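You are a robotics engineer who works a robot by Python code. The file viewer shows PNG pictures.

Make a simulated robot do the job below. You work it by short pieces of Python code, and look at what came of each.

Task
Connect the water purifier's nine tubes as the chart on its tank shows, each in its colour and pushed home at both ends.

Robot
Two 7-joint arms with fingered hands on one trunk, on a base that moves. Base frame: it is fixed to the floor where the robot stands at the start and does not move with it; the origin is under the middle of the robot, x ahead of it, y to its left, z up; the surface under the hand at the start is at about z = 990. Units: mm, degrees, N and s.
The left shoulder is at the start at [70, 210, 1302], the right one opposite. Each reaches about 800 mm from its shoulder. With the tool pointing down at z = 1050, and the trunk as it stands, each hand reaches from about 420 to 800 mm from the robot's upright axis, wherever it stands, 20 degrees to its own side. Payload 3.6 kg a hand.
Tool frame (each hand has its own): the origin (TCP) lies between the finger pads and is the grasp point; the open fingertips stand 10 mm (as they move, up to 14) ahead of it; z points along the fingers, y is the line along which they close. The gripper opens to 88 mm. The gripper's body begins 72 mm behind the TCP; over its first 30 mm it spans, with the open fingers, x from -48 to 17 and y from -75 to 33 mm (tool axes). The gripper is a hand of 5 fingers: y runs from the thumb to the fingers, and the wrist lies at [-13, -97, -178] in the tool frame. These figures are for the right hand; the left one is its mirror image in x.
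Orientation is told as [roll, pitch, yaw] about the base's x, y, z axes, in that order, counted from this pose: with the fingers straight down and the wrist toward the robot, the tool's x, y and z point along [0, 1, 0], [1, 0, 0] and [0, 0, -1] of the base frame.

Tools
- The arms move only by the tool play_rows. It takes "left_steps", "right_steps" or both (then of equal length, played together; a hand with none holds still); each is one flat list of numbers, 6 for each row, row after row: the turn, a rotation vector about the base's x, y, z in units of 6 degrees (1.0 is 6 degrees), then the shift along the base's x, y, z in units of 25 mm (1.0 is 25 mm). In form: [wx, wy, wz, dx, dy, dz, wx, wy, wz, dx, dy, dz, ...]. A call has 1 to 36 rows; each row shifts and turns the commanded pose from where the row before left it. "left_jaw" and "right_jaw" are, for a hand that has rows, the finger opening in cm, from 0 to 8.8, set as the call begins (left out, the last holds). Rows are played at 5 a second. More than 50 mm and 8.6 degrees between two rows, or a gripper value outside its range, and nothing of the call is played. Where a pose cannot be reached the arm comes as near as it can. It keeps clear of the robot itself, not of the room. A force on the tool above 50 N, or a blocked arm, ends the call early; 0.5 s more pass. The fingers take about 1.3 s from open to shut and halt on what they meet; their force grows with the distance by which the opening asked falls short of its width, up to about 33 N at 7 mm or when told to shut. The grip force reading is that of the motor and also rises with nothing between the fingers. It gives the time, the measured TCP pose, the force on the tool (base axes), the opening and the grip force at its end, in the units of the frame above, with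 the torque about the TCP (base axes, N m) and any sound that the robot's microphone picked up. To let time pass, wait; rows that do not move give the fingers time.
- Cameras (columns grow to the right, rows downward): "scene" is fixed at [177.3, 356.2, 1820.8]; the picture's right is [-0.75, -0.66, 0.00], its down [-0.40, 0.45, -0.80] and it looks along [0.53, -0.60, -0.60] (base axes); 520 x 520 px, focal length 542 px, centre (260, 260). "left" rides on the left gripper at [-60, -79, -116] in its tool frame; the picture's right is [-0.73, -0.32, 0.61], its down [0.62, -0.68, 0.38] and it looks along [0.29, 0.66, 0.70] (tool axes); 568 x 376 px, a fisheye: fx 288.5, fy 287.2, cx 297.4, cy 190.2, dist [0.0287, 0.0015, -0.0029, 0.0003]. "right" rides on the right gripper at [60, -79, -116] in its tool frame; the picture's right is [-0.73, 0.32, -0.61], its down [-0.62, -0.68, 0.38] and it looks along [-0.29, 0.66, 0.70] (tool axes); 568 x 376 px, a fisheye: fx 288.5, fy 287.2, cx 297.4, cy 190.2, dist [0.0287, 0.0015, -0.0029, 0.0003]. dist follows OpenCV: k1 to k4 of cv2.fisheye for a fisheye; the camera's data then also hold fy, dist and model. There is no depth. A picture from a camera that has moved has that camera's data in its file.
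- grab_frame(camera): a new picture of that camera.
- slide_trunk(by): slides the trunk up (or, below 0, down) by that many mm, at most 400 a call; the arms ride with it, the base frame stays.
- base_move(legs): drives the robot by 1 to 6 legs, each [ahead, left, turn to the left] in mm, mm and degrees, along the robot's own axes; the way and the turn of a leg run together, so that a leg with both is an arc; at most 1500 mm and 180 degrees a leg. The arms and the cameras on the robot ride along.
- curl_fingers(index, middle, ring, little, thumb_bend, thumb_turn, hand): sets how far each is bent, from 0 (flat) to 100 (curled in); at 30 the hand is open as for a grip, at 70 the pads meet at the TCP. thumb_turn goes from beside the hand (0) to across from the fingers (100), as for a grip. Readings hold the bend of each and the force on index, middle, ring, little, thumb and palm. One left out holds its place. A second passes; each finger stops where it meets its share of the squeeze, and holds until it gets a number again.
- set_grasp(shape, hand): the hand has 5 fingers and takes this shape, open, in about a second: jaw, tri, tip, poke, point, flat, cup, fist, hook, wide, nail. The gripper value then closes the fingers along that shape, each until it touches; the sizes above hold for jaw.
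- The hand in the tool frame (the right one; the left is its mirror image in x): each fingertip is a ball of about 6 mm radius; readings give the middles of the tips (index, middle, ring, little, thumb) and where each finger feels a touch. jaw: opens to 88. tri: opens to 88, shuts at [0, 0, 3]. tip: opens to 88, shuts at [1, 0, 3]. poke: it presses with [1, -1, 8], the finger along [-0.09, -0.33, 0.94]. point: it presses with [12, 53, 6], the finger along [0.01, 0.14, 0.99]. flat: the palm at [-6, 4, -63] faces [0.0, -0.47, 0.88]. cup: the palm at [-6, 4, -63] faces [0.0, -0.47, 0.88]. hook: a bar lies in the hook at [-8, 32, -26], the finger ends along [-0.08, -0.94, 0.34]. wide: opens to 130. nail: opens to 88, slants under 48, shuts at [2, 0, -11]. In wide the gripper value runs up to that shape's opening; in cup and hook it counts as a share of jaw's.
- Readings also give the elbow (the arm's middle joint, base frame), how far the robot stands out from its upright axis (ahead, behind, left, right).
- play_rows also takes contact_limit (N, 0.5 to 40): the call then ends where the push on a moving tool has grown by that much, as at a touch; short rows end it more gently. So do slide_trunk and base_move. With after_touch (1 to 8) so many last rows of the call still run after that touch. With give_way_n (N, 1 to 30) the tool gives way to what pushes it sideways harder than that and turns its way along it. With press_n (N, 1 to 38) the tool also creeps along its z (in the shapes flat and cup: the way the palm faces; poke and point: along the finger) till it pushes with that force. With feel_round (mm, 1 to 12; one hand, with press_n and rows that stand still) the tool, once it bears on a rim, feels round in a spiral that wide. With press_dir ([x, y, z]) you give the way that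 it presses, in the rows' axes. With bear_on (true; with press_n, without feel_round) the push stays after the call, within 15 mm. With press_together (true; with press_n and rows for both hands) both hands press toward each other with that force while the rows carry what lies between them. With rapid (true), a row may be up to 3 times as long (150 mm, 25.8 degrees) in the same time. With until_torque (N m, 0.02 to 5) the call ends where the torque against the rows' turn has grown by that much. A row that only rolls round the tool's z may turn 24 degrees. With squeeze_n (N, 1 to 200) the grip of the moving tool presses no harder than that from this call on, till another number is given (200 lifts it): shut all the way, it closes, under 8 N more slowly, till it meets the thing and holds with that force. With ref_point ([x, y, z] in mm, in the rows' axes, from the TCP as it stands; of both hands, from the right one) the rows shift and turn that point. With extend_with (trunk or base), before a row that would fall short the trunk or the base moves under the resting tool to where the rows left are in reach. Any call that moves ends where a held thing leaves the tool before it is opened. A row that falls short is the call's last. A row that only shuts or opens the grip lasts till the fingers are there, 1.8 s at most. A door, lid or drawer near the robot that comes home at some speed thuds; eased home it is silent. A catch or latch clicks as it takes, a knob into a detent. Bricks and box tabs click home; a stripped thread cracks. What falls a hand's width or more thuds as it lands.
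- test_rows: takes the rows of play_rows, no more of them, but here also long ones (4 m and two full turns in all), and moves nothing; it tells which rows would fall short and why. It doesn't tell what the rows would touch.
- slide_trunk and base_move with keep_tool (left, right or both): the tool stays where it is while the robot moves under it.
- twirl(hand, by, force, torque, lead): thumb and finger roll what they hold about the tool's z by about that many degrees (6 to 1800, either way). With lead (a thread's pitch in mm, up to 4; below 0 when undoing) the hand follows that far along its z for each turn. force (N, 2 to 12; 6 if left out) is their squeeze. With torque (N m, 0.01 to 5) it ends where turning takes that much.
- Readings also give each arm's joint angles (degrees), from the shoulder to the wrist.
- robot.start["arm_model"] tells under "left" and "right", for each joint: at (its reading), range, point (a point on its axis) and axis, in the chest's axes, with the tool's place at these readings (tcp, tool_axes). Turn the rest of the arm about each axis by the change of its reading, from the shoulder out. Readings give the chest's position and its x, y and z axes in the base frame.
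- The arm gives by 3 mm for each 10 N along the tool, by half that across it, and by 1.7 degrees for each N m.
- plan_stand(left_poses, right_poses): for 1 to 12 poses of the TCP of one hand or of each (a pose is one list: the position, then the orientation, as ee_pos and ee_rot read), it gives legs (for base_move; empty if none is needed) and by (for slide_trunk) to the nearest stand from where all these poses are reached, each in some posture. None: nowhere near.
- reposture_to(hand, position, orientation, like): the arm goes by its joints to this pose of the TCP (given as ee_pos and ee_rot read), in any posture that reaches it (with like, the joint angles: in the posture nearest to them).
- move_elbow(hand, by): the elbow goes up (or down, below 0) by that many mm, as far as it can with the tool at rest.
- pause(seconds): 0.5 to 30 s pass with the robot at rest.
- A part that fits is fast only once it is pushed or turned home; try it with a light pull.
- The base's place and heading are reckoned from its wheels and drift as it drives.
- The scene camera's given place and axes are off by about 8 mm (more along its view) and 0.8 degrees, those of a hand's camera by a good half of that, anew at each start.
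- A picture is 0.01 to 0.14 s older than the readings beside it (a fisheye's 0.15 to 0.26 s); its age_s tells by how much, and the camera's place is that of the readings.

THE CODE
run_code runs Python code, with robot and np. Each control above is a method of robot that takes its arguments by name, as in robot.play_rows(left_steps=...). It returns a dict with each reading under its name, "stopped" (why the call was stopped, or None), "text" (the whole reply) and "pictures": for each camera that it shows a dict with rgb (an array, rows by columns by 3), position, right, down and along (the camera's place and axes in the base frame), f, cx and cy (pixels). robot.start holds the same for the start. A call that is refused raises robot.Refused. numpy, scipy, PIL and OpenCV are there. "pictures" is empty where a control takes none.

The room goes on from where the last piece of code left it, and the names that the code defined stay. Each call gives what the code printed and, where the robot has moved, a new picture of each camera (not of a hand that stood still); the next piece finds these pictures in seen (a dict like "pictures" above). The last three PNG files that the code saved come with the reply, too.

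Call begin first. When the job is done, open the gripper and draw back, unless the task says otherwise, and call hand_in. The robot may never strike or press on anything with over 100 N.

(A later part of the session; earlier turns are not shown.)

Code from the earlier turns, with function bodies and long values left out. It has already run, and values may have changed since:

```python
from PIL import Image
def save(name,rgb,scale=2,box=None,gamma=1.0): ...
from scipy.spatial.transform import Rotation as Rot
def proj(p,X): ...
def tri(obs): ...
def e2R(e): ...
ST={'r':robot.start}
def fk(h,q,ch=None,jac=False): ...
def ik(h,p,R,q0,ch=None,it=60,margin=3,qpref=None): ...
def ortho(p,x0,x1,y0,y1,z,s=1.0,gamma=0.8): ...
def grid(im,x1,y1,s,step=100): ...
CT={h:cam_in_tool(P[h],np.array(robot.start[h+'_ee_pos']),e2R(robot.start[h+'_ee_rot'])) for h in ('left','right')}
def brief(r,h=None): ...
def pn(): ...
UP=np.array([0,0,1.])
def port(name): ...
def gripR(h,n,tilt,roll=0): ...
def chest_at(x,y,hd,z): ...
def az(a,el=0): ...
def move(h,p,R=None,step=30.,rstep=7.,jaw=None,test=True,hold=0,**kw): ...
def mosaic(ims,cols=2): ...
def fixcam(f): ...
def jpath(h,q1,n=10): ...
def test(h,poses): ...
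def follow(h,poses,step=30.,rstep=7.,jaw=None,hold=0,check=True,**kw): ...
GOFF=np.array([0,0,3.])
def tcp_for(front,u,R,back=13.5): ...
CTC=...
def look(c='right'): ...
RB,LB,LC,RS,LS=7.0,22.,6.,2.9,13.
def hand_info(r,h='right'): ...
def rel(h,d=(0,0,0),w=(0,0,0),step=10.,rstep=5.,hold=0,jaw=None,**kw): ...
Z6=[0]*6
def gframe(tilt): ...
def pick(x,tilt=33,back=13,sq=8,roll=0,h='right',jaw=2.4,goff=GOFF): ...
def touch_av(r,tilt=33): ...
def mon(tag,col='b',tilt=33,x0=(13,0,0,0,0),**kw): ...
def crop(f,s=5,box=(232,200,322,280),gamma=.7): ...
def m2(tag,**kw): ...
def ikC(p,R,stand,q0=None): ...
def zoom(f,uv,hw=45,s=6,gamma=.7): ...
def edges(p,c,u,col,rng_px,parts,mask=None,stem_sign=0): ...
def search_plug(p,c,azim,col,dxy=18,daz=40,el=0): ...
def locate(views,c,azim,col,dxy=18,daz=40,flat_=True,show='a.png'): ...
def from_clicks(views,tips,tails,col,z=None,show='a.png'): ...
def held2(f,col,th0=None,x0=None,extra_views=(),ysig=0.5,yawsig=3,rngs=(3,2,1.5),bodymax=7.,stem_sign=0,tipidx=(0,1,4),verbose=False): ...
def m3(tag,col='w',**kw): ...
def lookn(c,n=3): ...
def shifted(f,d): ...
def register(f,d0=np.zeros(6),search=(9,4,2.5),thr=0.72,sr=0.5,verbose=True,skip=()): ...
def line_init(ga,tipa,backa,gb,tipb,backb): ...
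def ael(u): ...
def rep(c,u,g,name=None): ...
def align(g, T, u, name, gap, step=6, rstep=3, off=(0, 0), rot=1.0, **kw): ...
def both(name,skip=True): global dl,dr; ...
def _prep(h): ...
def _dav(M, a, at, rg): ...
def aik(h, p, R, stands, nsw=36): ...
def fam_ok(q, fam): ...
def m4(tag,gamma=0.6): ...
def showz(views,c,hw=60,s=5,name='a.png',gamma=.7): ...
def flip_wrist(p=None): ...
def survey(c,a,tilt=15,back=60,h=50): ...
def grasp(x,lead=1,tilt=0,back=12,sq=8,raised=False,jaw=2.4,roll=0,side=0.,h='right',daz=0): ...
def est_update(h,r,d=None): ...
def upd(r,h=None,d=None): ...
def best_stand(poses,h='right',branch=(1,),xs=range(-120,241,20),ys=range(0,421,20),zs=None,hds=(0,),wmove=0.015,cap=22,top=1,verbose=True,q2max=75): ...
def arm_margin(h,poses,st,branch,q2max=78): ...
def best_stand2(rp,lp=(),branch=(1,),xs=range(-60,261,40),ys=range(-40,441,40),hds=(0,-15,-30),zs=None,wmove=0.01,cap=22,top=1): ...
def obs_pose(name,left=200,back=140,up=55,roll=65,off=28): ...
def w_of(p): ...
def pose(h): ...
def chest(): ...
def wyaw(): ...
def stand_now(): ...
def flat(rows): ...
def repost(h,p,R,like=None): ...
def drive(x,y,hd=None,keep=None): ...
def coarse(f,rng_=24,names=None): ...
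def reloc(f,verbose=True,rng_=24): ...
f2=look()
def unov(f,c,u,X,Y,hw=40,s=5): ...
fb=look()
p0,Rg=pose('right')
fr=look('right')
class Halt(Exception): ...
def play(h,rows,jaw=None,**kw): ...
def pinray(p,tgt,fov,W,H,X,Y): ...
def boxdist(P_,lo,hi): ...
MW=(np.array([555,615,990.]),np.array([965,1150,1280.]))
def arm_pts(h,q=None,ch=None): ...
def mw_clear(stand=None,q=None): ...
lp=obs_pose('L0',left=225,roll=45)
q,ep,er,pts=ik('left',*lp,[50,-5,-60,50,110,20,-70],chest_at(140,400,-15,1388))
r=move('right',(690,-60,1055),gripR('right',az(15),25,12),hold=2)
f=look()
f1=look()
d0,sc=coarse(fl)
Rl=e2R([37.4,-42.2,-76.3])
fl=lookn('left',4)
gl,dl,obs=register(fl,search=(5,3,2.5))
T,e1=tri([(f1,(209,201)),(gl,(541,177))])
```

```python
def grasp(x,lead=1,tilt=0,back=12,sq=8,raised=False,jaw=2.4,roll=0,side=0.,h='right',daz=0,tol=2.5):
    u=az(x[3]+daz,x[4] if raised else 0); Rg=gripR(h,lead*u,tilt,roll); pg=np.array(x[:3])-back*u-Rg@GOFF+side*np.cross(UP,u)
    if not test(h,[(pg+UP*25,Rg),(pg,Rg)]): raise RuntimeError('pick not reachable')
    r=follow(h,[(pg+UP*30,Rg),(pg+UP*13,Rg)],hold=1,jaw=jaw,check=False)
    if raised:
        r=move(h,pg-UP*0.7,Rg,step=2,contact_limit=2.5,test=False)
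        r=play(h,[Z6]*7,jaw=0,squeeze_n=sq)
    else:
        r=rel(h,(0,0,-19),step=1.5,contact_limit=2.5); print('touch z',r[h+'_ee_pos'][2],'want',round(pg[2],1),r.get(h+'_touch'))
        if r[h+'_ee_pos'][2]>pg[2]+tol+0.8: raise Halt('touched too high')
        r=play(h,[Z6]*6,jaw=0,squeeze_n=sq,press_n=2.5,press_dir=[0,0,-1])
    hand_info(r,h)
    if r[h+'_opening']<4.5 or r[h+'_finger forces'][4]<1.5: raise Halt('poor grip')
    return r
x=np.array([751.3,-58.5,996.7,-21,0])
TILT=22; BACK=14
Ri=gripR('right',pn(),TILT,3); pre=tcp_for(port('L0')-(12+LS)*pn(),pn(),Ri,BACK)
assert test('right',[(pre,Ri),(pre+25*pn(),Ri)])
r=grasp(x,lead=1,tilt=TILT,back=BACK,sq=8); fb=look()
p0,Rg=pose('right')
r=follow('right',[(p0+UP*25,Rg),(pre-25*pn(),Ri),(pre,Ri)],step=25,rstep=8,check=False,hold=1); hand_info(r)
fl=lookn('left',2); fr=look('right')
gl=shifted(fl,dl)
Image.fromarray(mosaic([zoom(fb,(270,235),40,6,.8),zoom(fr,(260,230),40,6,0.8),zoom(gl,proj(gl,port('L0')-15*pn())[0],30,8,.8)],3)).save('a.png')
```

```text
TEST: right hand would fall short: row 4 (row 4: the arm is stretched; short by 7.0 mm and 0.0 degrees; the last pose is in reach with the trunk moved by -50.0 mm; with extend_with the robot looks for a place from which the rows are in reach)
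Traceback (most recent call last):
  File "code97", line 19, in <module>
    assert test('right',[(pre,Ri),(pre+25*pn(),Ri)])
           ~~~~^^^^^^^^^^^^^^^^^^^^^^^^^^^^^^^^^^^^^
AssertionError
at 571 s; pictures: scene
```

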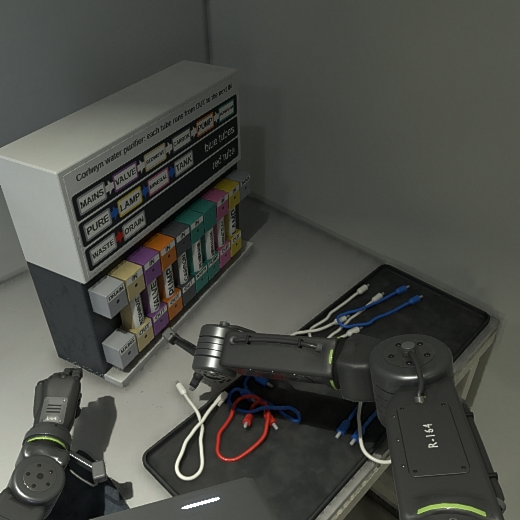

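```python
drive(172,395,None,keep='left'); print(mw_clear())
r=move('right',(690,-60,1055),gripR('right',az(15),25,12),hold=2); f=look(); g,d,obs=reloc(f)
fl=lookn('left',4); gl,dl,obs=register(fl,search=(5,3,2.5))
u=az(x[3]); Rg=gripR('right',u,TILT,0); pg=tcp_for(x[:3],u,Rg,BACK)
assert test('right',[(pg,Rg),(pre,Ri),(pre+28*pn(),Ri)])
r=grasp(x,lead=1,tilt=TILT,back=BACK,sq=8); fb=look()
p0,Rg=pose('right')
r=follow('right',[(p0+UP*25,Rg),(pre-25*pn(),Ri),(pre,Ri)],step=25,rstep=8,check=False,hold=1); hand_info(r)
fl=lookn('left',2); fr=look('right')
gl=shifted(fl,dl)
Image.fromarray(mosaic([zoom(fb,(270,235),40,6,.8),zoom(fr,(260,230),40,6,0.8),zoom(gl,proj(gl,port('L0')-15*pn())[0],30,8,.8)],3)).save('a.png')
```

```text
base [ 176.4  396.7  -15.1 1390.2] None
98.73145340227002
reg right [-0.52  1.53 -1.15 -0.08 -0.01  0.31] {'L0': 0.03, 'L1': 0.13, 'L2': 0.1, 'L3': 0.02}
reg left [-0.15  0.59  0.07  0.09 -0.01  0.02] {'L0': 0.03, 'L1': 0.13, 'L2': 0.07, 'L3': 0.1, 'L4': 0.06, 'U0': 0.01, 'U1': 0.02, 'U2': 0.03, 'U3': 0.08, 'U4': 0.08}
touch z 1000.0 want 999.5 None
pos [729.8, -58.2, 1000.0] rot [21.9, -0.2, -111.1] F [-0.74, 0.12, 3.12] M [0.03, -0.03, 0.02] open 9.3 grip 8.5 ff [7.2, 0.1, 0.1, 0.0, 9.2, 0.0] tips [[0.7, 8.6, 2.7], [-7.0, -2.0, -48.7], [0.0, -11.9, 1.6]] stop None [('right_touch', [[0.7, 5.9, 2.8], None, None, None, [-1.5, -8.9, 4.3]])]
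pos [792.2, -32.9, 1060.3] rot [22.0, 3.3, -77.6] F [-1.0, 0.0, 0.3] M [-0.02, -0.06, 0.02] open 9.2 grip 3.6 ff [2.9, 0.0, 0.1, 0.0, 3.3, 0.1] tips [[0.9, 10.0, 3.7], [-7.0, -2.1, -46.4], [0.5, -13.3, 2.6]] stop None [('right_touch', [[0.4, 5.4, 3.1], None, None, None, [1.0, -8.7, 3.0]])]
at 585 s; pictures: scene, right, a.png
```

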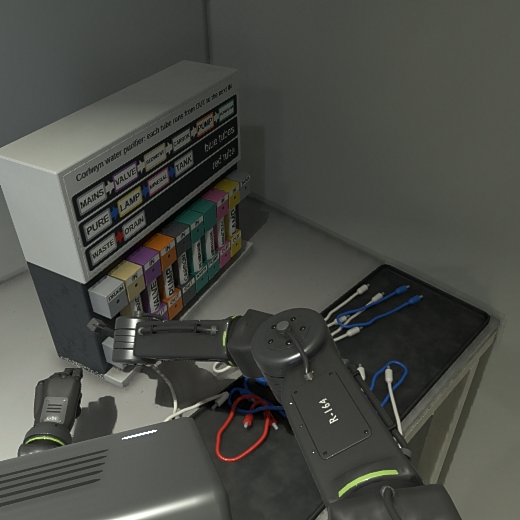

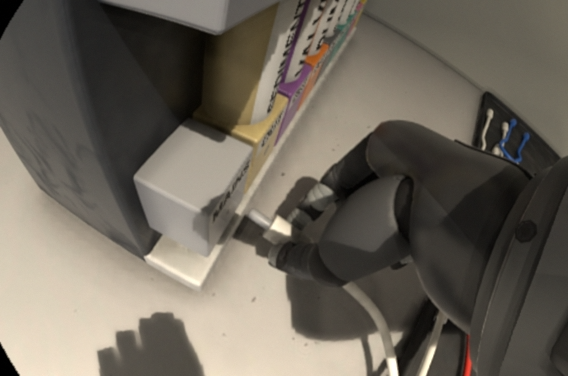

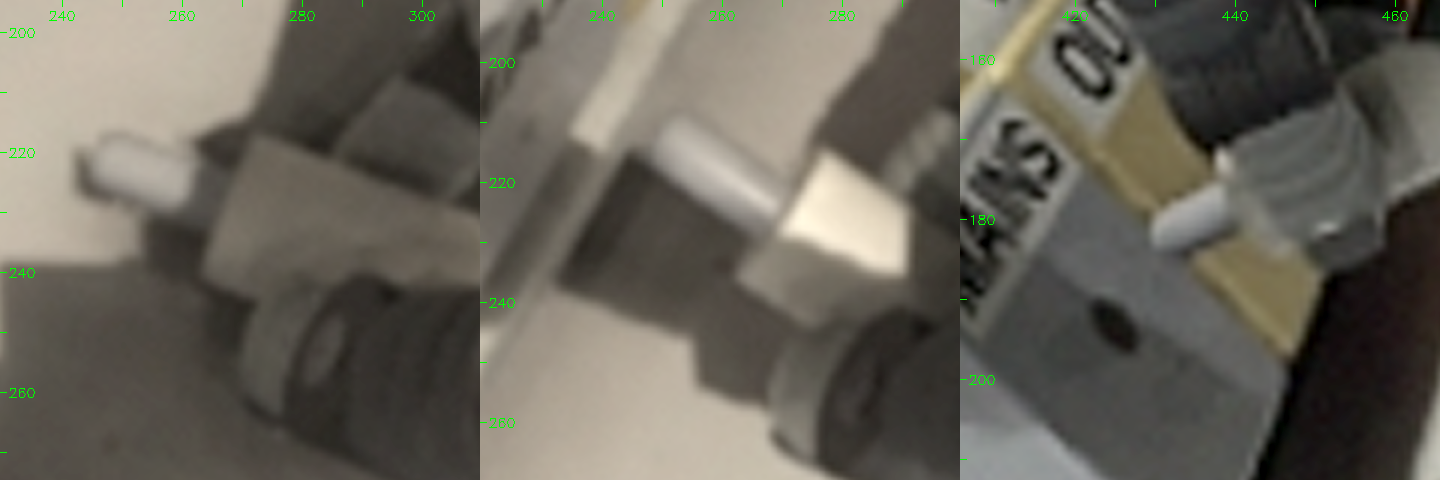

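```python
T,u,e=line_init(fr,(250.3,212.7),(270.5,225.5),gl,(430.6,183),(443.5,176.3)); print(e); rep(T-12.5*u,u,fr,'L0')
r=align(fr,T,u,'L0',3,rot=0.8,step=10,rstep=6); hand_info(r)
fl=lookn('left',2); fr=look('right'); gl=shifted(fl,dl)
Image.fromarray(mosaic([zoom(fr,(255,225),40,7,0.8),zoom(gl,proj(gl,port('L0')-10*pn())[0],28,10,.8)],2)).save('a.png')
```

```text
[array([-1.4,  0.1]), array([ 0.5, -0.7])]
in tool: front [13.2 -1.2  6.1] axis [0.98 0.01 0.18] theta 10.2 yaw 0.7 at z=3: [-0.1 -1.3  3.7]
tip rel port (n,r,up): [-12.31  -0.36   4.11] axis az/el err [-1.5 11.7]
pos [799.9, -31.5, 1062.5] rot [12.8, 3.1, -77.0] F [0.21, -0.31, -0.03] M [-0.01, 0.01, -0.06] open 10.6 grip 3.9 ff [3.8, 0.0, 0.1, 0.0, 3.8, 0.1] tips [[0.0, 9.6, 3.4], [-7.0, -2.1, -46.4], [1.0, -11.5, 1.9]] stop None [('right_touch', [[0.9, 6.1, 3.2], None, None, None, [0.1, -7.7, 2.6]])]
at 589 s; pictures: scene, right, a.png
```

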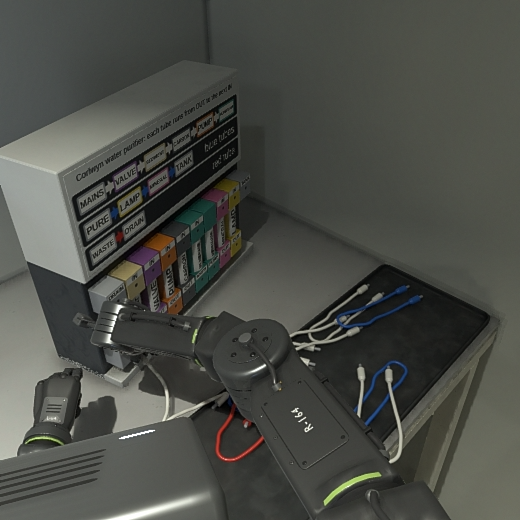

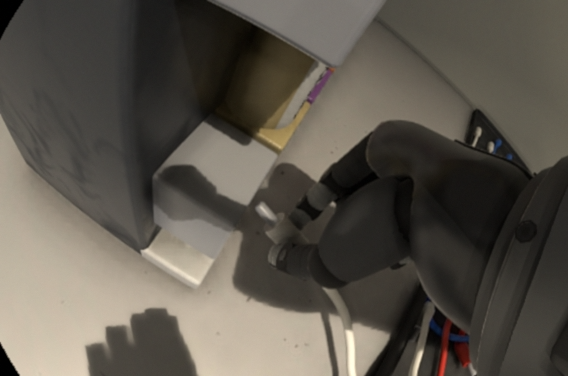

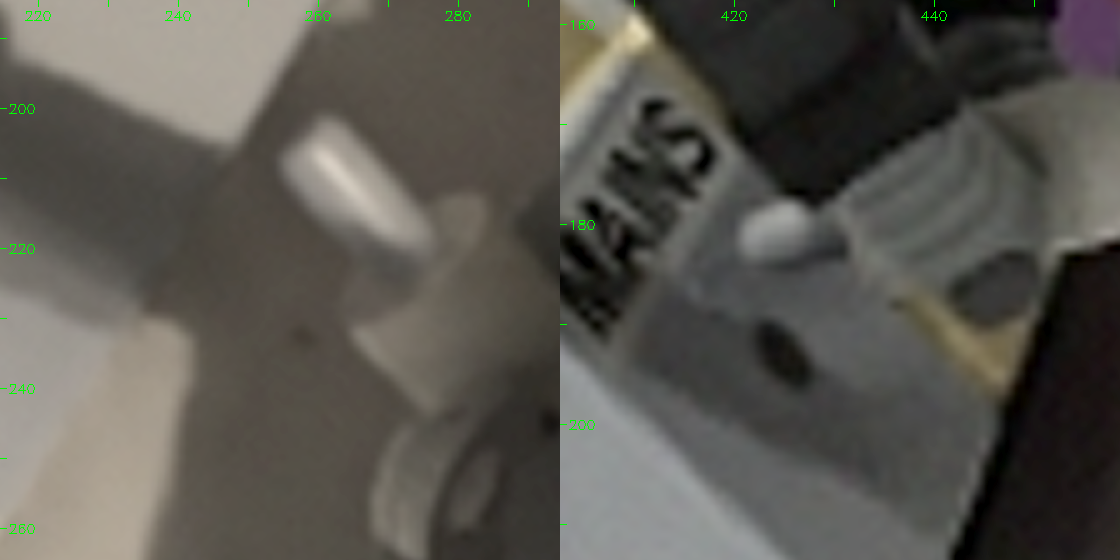

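```python
T,u,e=line_init(fr,(258.5,205),(276,222.5),gl,(422,181.5),(434,179)); print(e); rep(T-12.5*u,u,fr,'L0')
fl=lookn('left',2); fr=look('right'); gl=shifted(fl,dl)
Image.fromarray(mosaic([zoom(fr,(265,220),40,7,0.8),zoom(gl,proj(gl,port('L0')-10*pn())[0],28,10,.8)],2)).save('a.png')
```

```text
[array([ 0.1, -0. ]), array([-0. ,  0.1])]
in tool: front [13.4  1.3  2.9] axis [ 0.96 -0.06 -0.27] theta -15.5 yaw -3.3 at z=3: [1.1 2.1 6.4]
tip rel port (n,r,up): [-5.14  1.95  9.17] axis az/el err [ 2.6 28.4]
at 592 s; pictures: a.png
```

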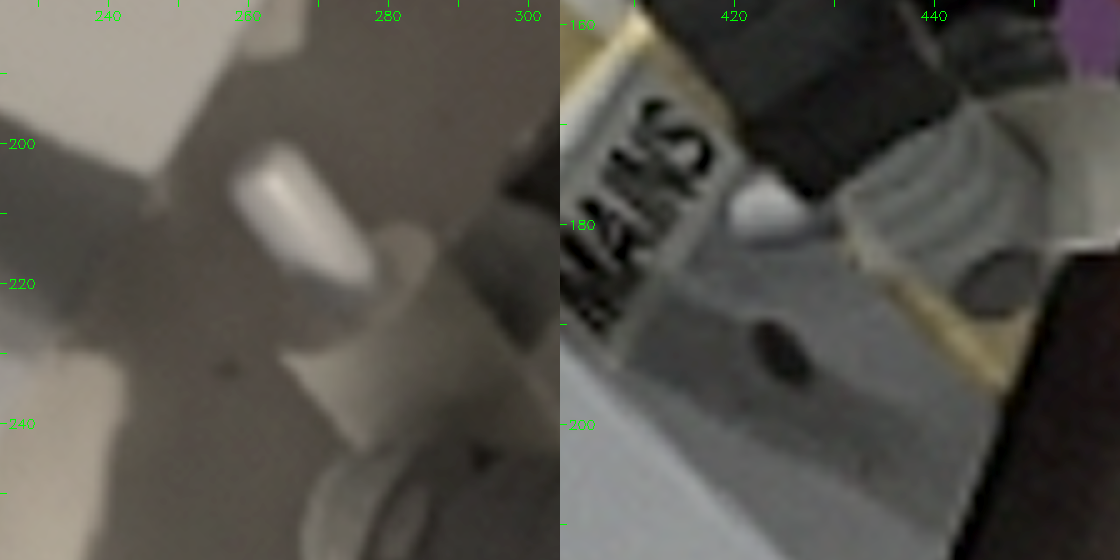

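```python
Rr=gripR('right',az(5),10,0)
r=follow('right',[((760,-35,1055),Rr),((706,-35,1022),Rr),((704,-35,1008),Rr)],step=15,rstep=6,check=False); hand_info(r)
r=play('right',[Z6]*3,jaw=2.4)
r=rel('right',(0,0,50),step=15)
r=move('right',(655,-40,1058),gripR('right',az(12),25,8),hold=2); f1=look()
r=move('right',(680,-105,1075),gripR('right',az(20),25,35),hold=2); f2=look()
g1,_,_=register(f1,search=(4,2.5)); g2,_,_=register(f2,search=(4,2.5))
showz([f1,f2],(700,-40,1003),55,6)
```

```text
pos [696.3, -40.5, 1012.8] rot [10.1, 0.3, -85.0] F [-0.4, 0.5, 0.4] M [0.05, 0.01, 0.01] open 0.1 grip 0.0 ff [0.1, 0.0, 0.0, 0.1, 0.1, 0.1] tips [[1.5, 4.9, 4.2], [-7.6, -3.3, -39.6], [0.5, -5.7, 2.4]] stop stopped in row 10 (right hand): the held thing left the tool; the commanded pose is now the measured one []
Traceback (most recent call last):
  File "code101", line 3, in <module>
    r=follow('right',[((760,-35,1055),Rr),((706,-35,1022),Rr),((704,-35,1008),Rr)],step=15,rstep=6,check=False); hand_info(r)
  File "code22", line 17, in follow
    p0,Rn=pose(h); return play(h,path_rows(p0,Rn,poses,step,rstep)+[[0]*6]*hold,jaw,**kw)
                          ~~~~^^^^^^^^^^^^^^^^^^^^^^^^^^^^^^^^^^^^^^^^^^^^^^^^^^^^^^^^^^^
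  File "code91", line 13, in play
    if 'by as much as was asked' not in r['stopped'] and 'feel_round' not in kw: hand_info(r,h); raise Halt(r['stopped'])
                                                                                                 ^^^^^^^^^^^^^^^^^^^^^^^^
Halt: stopped in row 10 (right hand): the held thing left the tool; the commanded pose is now the measured one
at 597 s; pictures: scene, right
```

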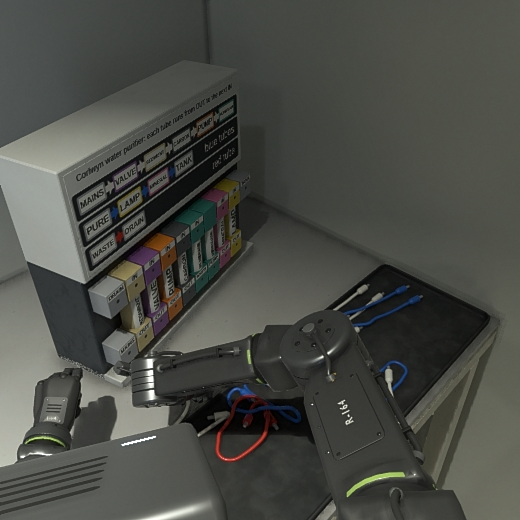

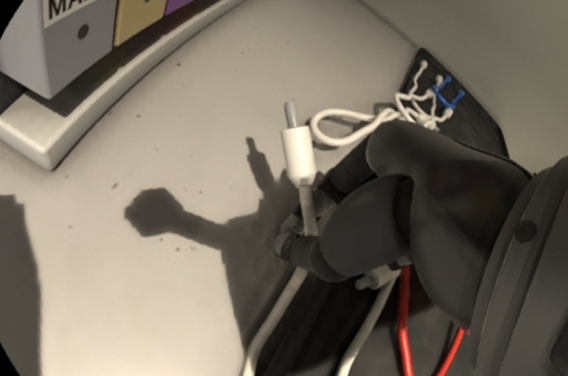

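```python
r=play('right',[Z6]*4,jaw=3.0)
r=rel('right',(-15,0,50),step=10)
r=move('right',(665,-45,1065),gripR('right',az(12),25,8),hold=2); f1=look()
r=move('right',(690,-110,1080),gripR('right',az(20),25,35),hold=2); f2=look()
showz([f1,f2],(715,-55,1003),65,5)
```

```text
at 607 s; pictures: scene, right, a.png
```

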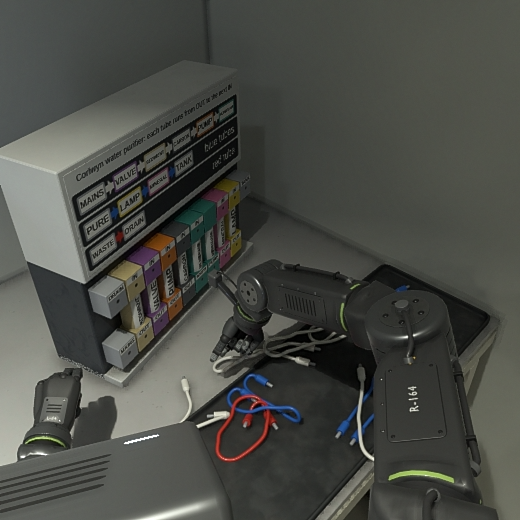

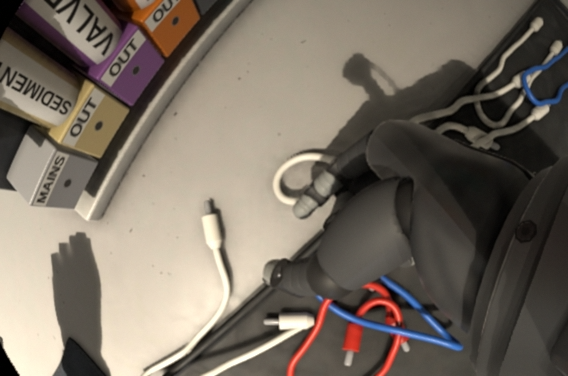

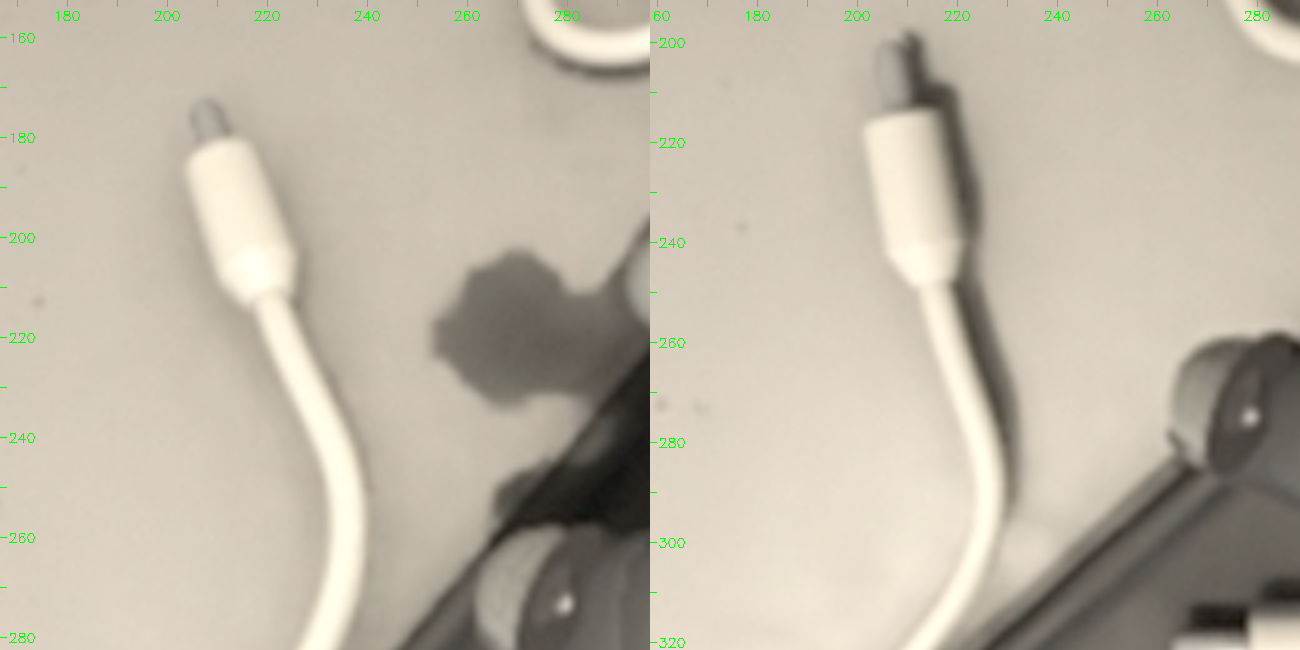

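```python
x=from_clicks([f1,f2],[(208,173.5),(206.5,201)],[(220.5,211),(215,247.5)],'w',show=None)
Image.fromarray(mosaic([grid(ortho(f,620,780,-140,60,1006,3.5),780,60,3.5,20) for f in (f1,f2)])).save('a.png')
upd(robot.set_grasp(shape='tri',hand='right')); play('right',[Z6]*4,jaw=2.4)
for lead in (1,-1):
    u=az(x[3]); Rg=gripR('right',lead*u,0,0); pg=tcp_for(x[:3],u,Rg,12)
    ps=[(pg+UP*30,Rg),(pg,Rg),((650,-50,1035),gripR('right',lead*az(-10),0,0)),((700,-55,1008),gripR('right',lead*az(0,-15),0,0))]
    print(lead,test('right',ps),arm_margin('right',ps,np.array([stand_now()]),(1,))[0])
```

```text
len 39.7 plug [750.  -68.9 996.7 -32.7  -2.7] [46, 47] 0.56
TEST: right hand would fall short: row 7, 8, 9 (row 7: the arm is stretched; short by 6.0 mm and 4.0 degrees; another posture of the arm reaches the last pose; with extend_with the robot looks for a place from which the rows are in reach)
1 False [-50.]
TEST: right hand would fall short: row 13, 14, 15, 16, 17, 18, 23, 24 (row 13: the arm is stretched; short by 6.0 mm and 8.0 degrees; no clear posture reaches the last pose from here; it does with the base 200.0 mm ahead and 0.0 to the left; with extend_with the robot looks for a place from which the rows are in reach)
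-1 False [-50.]
at 610 s; pictures: scene, right, a.png
```

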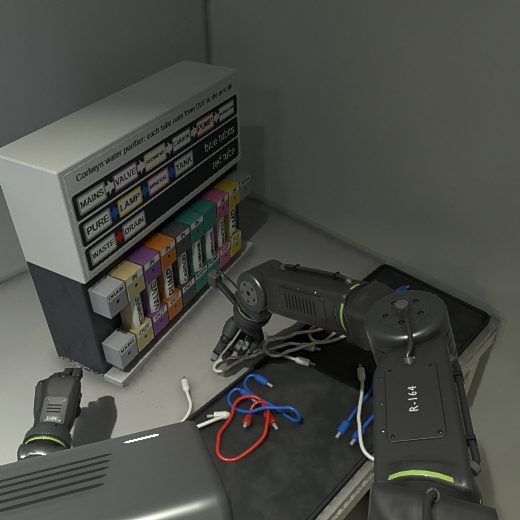

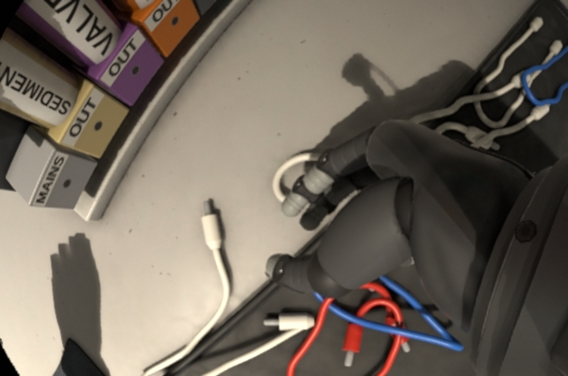

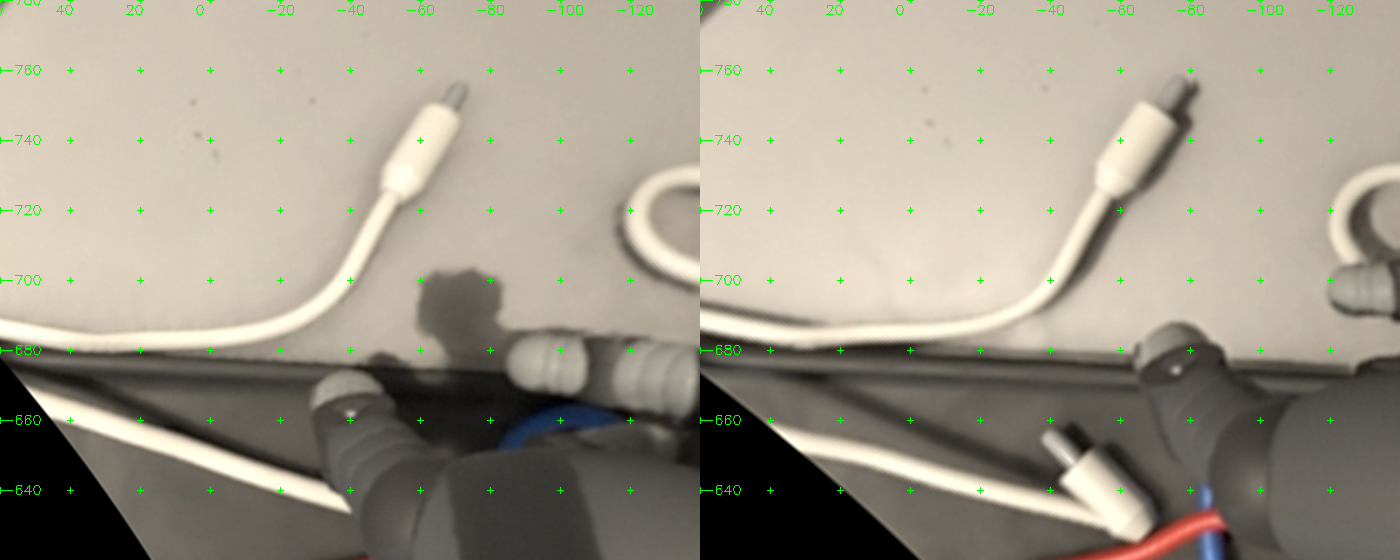

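```python
f=look('right'); g=lookn('left',2); s=robot.grab_frame(camera='scene')['pictures']['scene']
save('a.png',f['rgb'],2,gamma=.8); save('b.png',g['rgb'],2); save('c.png',s['rgb'],2)
```

```text
at 610 s; pictures: a.png, b.png, c.png
```

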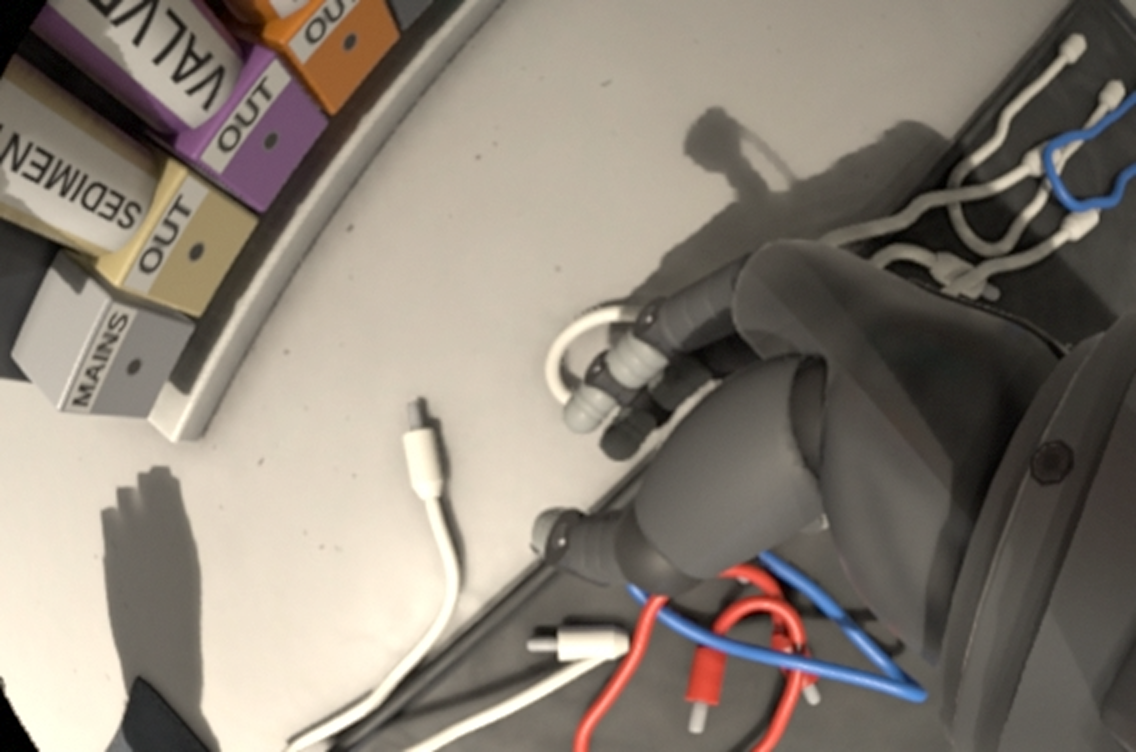

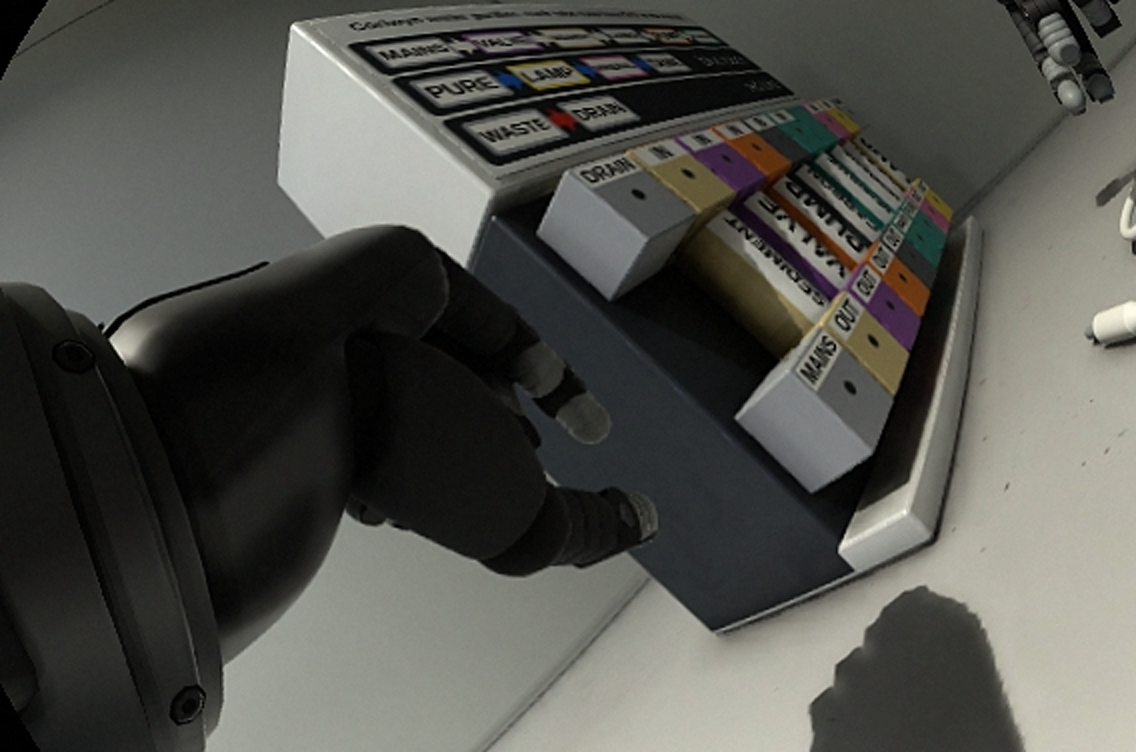

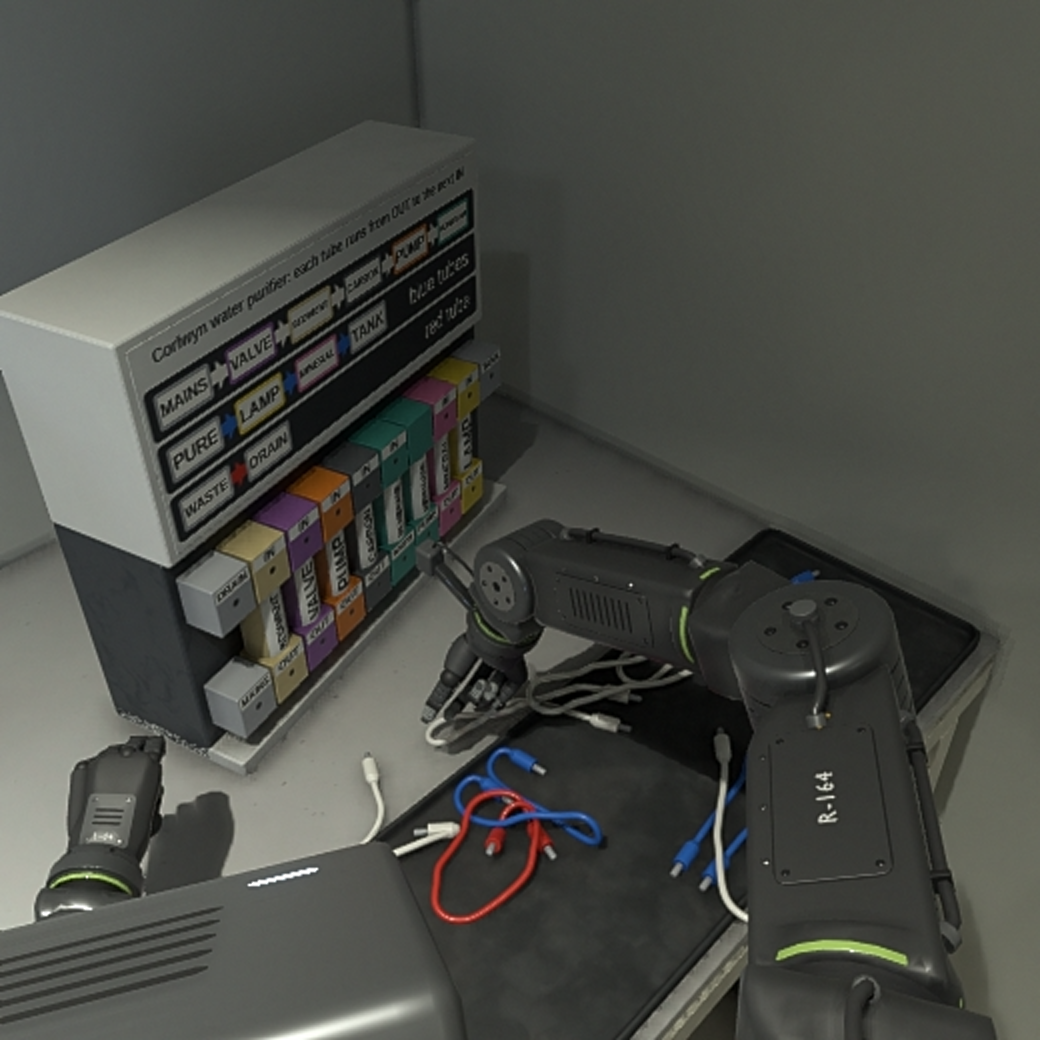

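```python
def fi(r,h='right'):
    print({k.replace(h+'_',''):v for k,v in r.items() if k.startswith(h) and any(a in k for a in ('finger','bend','opening','grasp','touch'))}, r['stopped'])
print(ST['r']['text'][-1500:])
fi(ST['r'])
r=upd(robot.curl_fingers(middle=0,hand='right')); fi(r); print(r['text'])
f1=look()
r=upd(robot.curl_fingers(index=58,thumb_bend=58,hand='right')); fi(r)
r=upd(robot.curl_fingers(index=64,thumb_bend=64,hand='right')); fi(r)
f2=look()
r=upd(robot.curl_fingers(middle=15,hand='right')); fi(r)
r=upd(robot.curl_fingers(middle=30,hand='right')); fi(r)
r=upd(robot.curl_fingers(middle=64,hand='right')); fi(r)
f3=look()
r=upd(robot.set_grasp(shape='nail',hand='right')); fi(r)
for j in (4.8,3.5,2.4,1.4):
    r=play('right',[Z6]*5,jaw=j); fi(r)
f4=look()
Image.fromarray(mosaic([crop(g,3,(200,120,400,320)) for g in (f1,f2,f3,f4)],2)).save('a.png')
```

```text
time: 609.7
left_ee_pos: [787.1, 103.7, 1114.4]
left_ee_rot: [11.8, -52.0, -55.4]
left_wrist_force: [-0.7, -0.4, 0.4]
left_mean force: [0.02, -0.02, -0.08]
left_moment: [0.01, -0.01, -0.03]
left_opening: 18.8
left_grasp_force: 0.0
left_shape: tip
left_bend: [60.0, 93.0, 95.0, 96.0, 62.0, 100.0]
left_finger forces: [0.1, 0.1, 0.1, 0.0, 0.0, 0.0]
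left_fingertips: [[0.5, 15.9, 2.8], [6.2, -3.1, -39.1], [20.8, -6.2, -46.7], [31.0, -7.3, -52.3], [-0.3, -16.8, 3.3]]
left_joint angles: [48.5, 5.7, -68.0, 64.5, 124.2, 22.1, -84.2]
left_elbow: [525.5, 514.9, 1193.6]
right_ee_pos: [683.7, -116.9, 1079.2]
right_ee_rot: [24.9, 34.9, -70.2]
right_wrist_force: [-0.5, -0.4, 0.0]
right_mean force: [0.2, 0.19, 0.29]
right_moment: [-0.01, -0.02, -0.01]
right_opening: 25.1
right_grasp_force: 0.0
right_shape: tri
right_bend: [59.0, 59.0, 95.0, 96.0, 58.0, 100.0]
right_finger forces: [0.0, 0.0, 0.0, 0.0, 0.0, 0.0]
right_fingertips: [[6.9, 17.6, 3.9], [-7.0, 18.5, 2.6], [-21.4, -5.9, -46.7], [-29.7, -6.9, -52.6], [-0.9, -19.0, 2.4]]
right_joint angles: [84.9, 50.8, -106.8, 61.6, 102.3, -50.3, 77.0]
right_elbow: [329.4, -98.1, 1360.0]
right joints allow a turn about the tool's z of: [40.0, -90.0]
trunk travel left (down, up): [-924.0, 16.0]
robot x, y, heading: [170.8, 393.8, -15.3]
stands out: [691.0, 267.0, 288.0, 501.0]
chest position: [174.0, 388.3, 1388.7]
chest axes: [[0.9644, -0.2644, -0.0034], [0.2644, 0.9644, 0.0015], [0.0029, -0.0023, 1.0]]
stops so far: 1
{'opening': 25.1, 'grasp_force': 0.0, 'bend': [59.0, 59.0, 95.0, 96.0, 58.0, 100.0], 'finger forces': [0.0, 0.0, 0.0, 0.0, 0.0, 0.0], 'fingertips': [[6.9, 17.6, 3.9], [-7.0, 18.5, 2.6], [-21.4, -5.9, -46.7], [-29.7, -6.9, -52.6], [-0.9, -19.0, 2.4]]} None
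{'opening': 22.5, 'grasp_force': 0.0, 'bend': [59.0, 39.0, 95.0, 96.0, 58.0, 100.0], 'finger forces': [0.1, 0.0, 0.0, 0.0, 0.0, 0.0], 'fingertips': [[6.9, 17.6, 3.9], [-8.8, 38.8, 4.9], [-21.4, -5.9, -46.7], [-29.7, -6.9, -52.6], [-0.9, -19.0, 2.4]]} None
time: 611.1
left_ee_pos: [787.1, 103.7, 1114.4]
left_ee_rot: [11.8, -52.0, -55.4]
left_wrist_force: [-0.5, -0.3, -1.0]
left_mean force: [-0.06, 0.15, -0.04]
left_moment: [-0.01, 0.02, -0.01]
left_opening: 18.8
left_grasp_force: 0.1
left_shape: tip
left_bend: [60.0, 93.0, 95.0, 96.0, 62.0, 100.0]
left_finger forces: [0.0, 0.0, 0.0, 0.1, 0.0, 0.0]
left_fingertips: [[0.5, 15.9, 2.8], [6.2, -3.1, -39.1], [20.8, -6.2, -46.7], [31.0, -7.3, -52.3], [-0.3, -16.8, 3.3]]
left_joint angles: [48.5, 5.7, -68.0, 64.5, 124.2, 22.1, -84.2]
left_elbow: [525.5, 514.9, 1193.6]
right_ee_pos: [683.7, -116.9, 1079.2]
right_ee_rot: [24.9, 34.9, -70.2]
right_wrist_force: [0.2, -0.5, 0.5]
right_mean force: [0.08, -0.06, 0.11]
right_moment: [0.0, -0.03, 0.01]
right_opening: 22.5
right_grasp_force: 0.0
right_shape: fingers
right_bend: [59.0, 39.0, 95.0, 96.0, 58.0, 100.0]
right_finger forces: [0.1, 0.0, 0.0, 0.0, 0.0, 0.0]
right_fingertips: [[6.9, 17.6, 3.9], [-8.8, 38.8, 4.9], [-21.4, -5.9, -46.7], [-29.7, -6.9, -52.6], [-0.9, -19.0, 2.4]]
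right_joint angles: [84.9, 50.8, -106.8, 61.6, 102.3, -50.3, 77.0]
right_elbow: [329.4, -98.1, 1360.0]
trunk travel left (down, up): [-924.0, 16.0]
robot x, y, heading: [170.8, 393.8, -15.3]
stands out: [691.0, 267.0, 288.0, 501.0]
chest position: [174.0, 388.3, 1388.7]
chest axes: [[0.9644, -0.2644, -0.0034], [0.2644, 0.9644, 0.0015], [0.0029, -0.0023, 1.0]]
stops so far: 1
{'opening': 26.8, 'grasp_force': 0.1, 'bend': [57.0, 19.0, 95.0, 96.0, 54.0, 100.0], 'finger forces': [0.1, 0.1, 0.0, 0.0, 0.0, 0.0], 'fingertips': [[4.4, 18.7, 3.2], [-8.6, 65.8, -0.2], [-21.4, -5.9, -46.7], [-29.7, -6.9, -52.6], [-0.4, -21.3, 2.4]]} None
{'opening': 10.2, 'grasp_force': 0.0, 'bend': [64.0, 5.0, 95.0, 96.0, 65.0, 100.0], 'finger forces': [0.0, 0.0, 0.0, 0.1, 0.0, 0.1], 'fingertips': [[4.9, 12.8, 3.7], [-8.7, 82.7, -10.4], [-21.4, -5.9, -46.7], [-29.7, -6.9, -52.6], [1.6, -12.3, 2.0]]} None
{'opening': 10.2, 'grasp_force': 0.0, 'bend': [64.0, 15.0, 95.0, 96.0, 65.0, 100.0], 'finger forces': [0.0, 0.1, 0.1, 0.0, 0.1, 0.0], 'fingertips': [[4.9, 12.8, 3.7], [-9.2, 72.5, -2.3], [-21.4, -5.9, -46.7], [-29.7, -6.9, -52.6], [1.6, -12.3, 2.0]]} None
{'opening': 10.7, 'grasp_force': 0.1, 'bend': [64.0, 25.0, 95.0, 96.0, 64.0, 100.0], 'finger forces': [0.0, 0.1, 0.0, 0.1, 0.0, 0.0], 'fingertips': [[4.9, 12.8, 3.7], [-9.1, 55.5, 3.5], [-21.4, -5.9, -46.7], [-29.7, -6.9, -52.6], [0.6, -13.1, 2.1]]} None
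{'opening': 11.0, 'grasp_force': 0.1, 'bend': [64.0, 44.0, 95.0, 96.0, 63.0, 100.0], 'finger forces': [0.0, 0.0, 0.0, 0.0, 0.1, 0.1], 'fingertips': [[4.9, 12.8, 3.7], [-9.7, 33.0, 4.9], [-21.4, -5.9, -46.7], [-29.7, -6.9, -52.6], [0.3, -13.2, 2.1]]} None
{'opening': 79.7, 'grasp_force': 0.1, 'bend': [33.0, 91.0, 95.0, 96.0, 33.0, 97.0], 'finger forces': [0.0, 0.1, 0.0, 0.0, 0.0, 0.0], 'fingertips': [[0.9, 45.9, 3.7], [-6.8, -3.4, -37.0], [-21.4, -5.9, -46.7], [-29.7, -6.9, -52.6], [-0.3, -47.6, 2.4]]} None
{'opening': 48.5, 'grasp_force': 0.0, 'bend': [54.0, 93.0, 95.0, 96.0, 38.0, 100.0], 'finger forces': [0.0, 0.0, 0.0, 0.1, 0.0, 0.1], 'fingertips': [[-0.3, 30.0, -10.5], [-7.2, -3.5, -39.4], [-21.2, -6.0, -46.8], [-31.2, -6.3, -51.7], [0.6, -30.3, -10.0]]} None
{'opening': 35.2, 'grasp_force': 0.1, 'bend': [63.0, 93.0, 95.0, 96.0, 43.0, 100.0], 'finger forces': [0.0, 0.0, 0.1, 0.0, 0.1, 0.0], 'fingertips': [[0.9, 23.8, -11.0], [-6.8, -2.7, -40.3], [-21.2, -6.0, -46.8], [-31.2, -6.3, -51.7], [1.1, -23.9, -12.0]]} None
{'opening': 23.3, 'grasp_force': 0.1, 'bend': [70.0, 93.0, 95.0, 96.0, 50.0, 100.0], 'finger forces': [0.0, 0.0, 0.0, 0.0, 0.1, 0.0], 'fingertips': [[2.4, 18.3, -10.2], [-7.1, -3.0, -39.0], [-21.5, -5.9, -45.4], [-31.2, -6.3, -51.7], [1.1, -17.7, -11.1]]} None
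{'opening': 14.9, 'grasp_force': 0.0, 'bend': [72.0, 93.0, 95.0, 96.0, 50.0, 100.0], 'finger forces': [0.1, 0.1, 0.1, 0.0, 0.1, 0.1], 'fingertips': [[2.1, 13.5, -11.1], [-7.0, -3.7, -40.2], [-21.5, -5.9, -45.4], [-30.4, -6.8, -52.4], [2.8, -13.5, -12.3]]} None
at 626 s; pictures: scene, right, a.png
```

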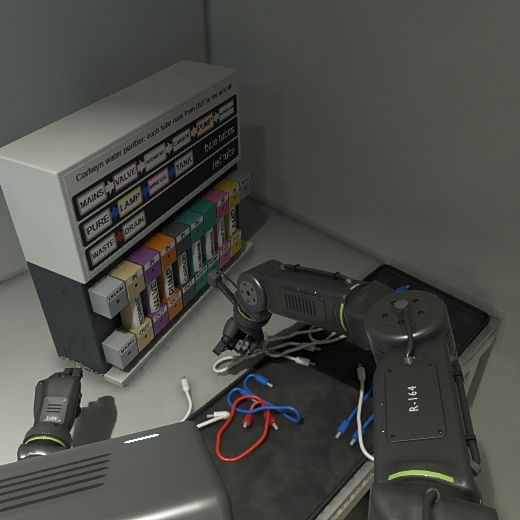

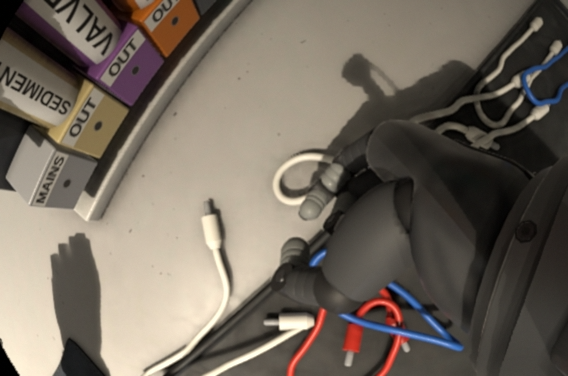

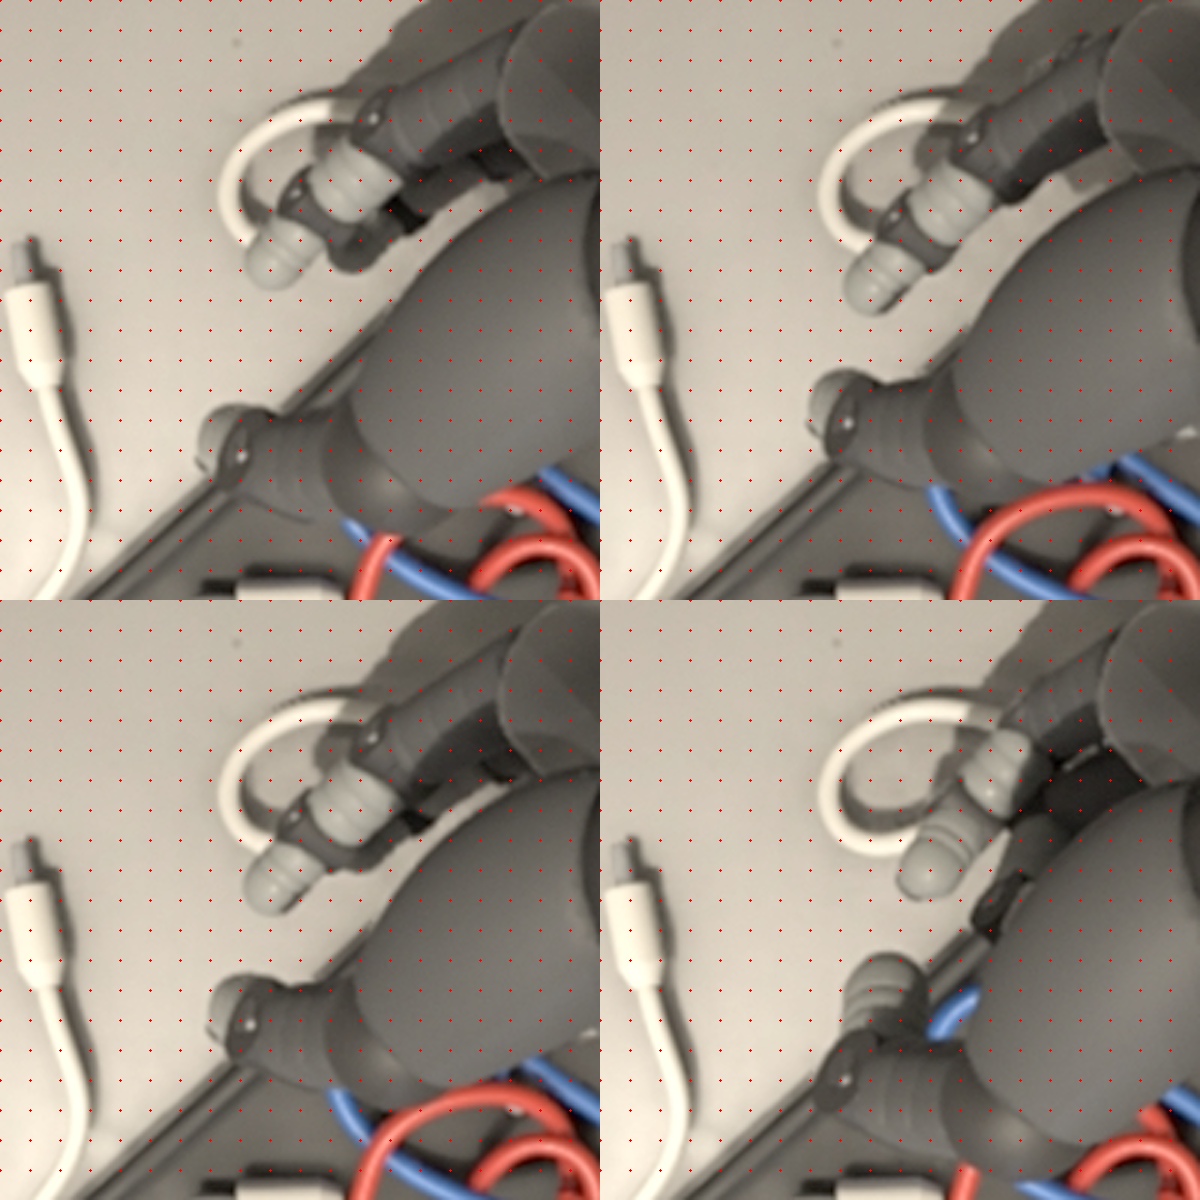

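```python
f=look(); g,d,obs=reloc(f); f=look()
im=grid(ortho(f,540,860,-240,110,999,2.6),860,110,2.6,50); Image.fromarray(im).save('a.png')
print(stand_now(), pose('left'))
u=az(-33); P=[]
for tilt,roll in ((30,0),(0,0),(30,10)):
    R=gripR('right',u,tilt,roll); p=np.array([750,-69,997.])-12*u
    print(tilt,roll); best_stand2([(p,R),(p+UP*50,R)],branch=(0,1),zs=(1290,1340,1390),top=2)
```

```text
reg right [ 0.52 -1.83  0.84 -0.09 -0.03  0.24] {'L0': 0.01, 'L1': 0.05, 'L2': 0.06, 'L3': 0.02}
[ 175.09  394.96  -14.94 1388.7 ] (array([ 793.22,  108.77, 1114.4 ]), array([[ 0.71,  0.35,  0.61],
       [ 0.69, -0.5 , -0.51],
       [ 0.13,  0.79, -0.6 ]]))
30 0
stand [ 180.  440.  -15. 1390.] margin R 9 L 0 (now 7 ) [[75, 13, -127, 32, -113, 67, -21], [84, 19, -130, 47, -111, 72, -17]]
stand [ 220.  440.  -15. 1390.] margin R 9 L 0 (now 7 ) [[80, 24, -128, 56, -119, 71, -9], [91, 25, -138, 65, -111, 71, -7]]
0 0
stand [ 220.  440.    0. 1390.] margin R 3 L 0 (now -50 ) [[84, 36, -140, 44, -82, 74, -46], [93, 40, -142, 54, 96, -78, 136]]
stand [ 260.  440.  -15. 1390.] margin R 2 L 0 (now -50 ) [[82, 17, -141, 36, 100, -76, 131], [91, 21, -142, 48, 100, -79, 134]]
30 10
stand [ 140.  440.    0. 1390.] margin R 15 L 0 (now 12 ) [[77, 40, -119, 49, -116, 62, -15], [89, 43, -132, 59, -109, 64, -13]]
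stand [ 100.  440.    0. 1340.] margin R 15 L 0 (now 12 ) [[80, 34, -120, 38, 72, -64, 155], [92, 37, -132, 47, -101, 66, -23]]
at 626 s; pictures: a.png
```

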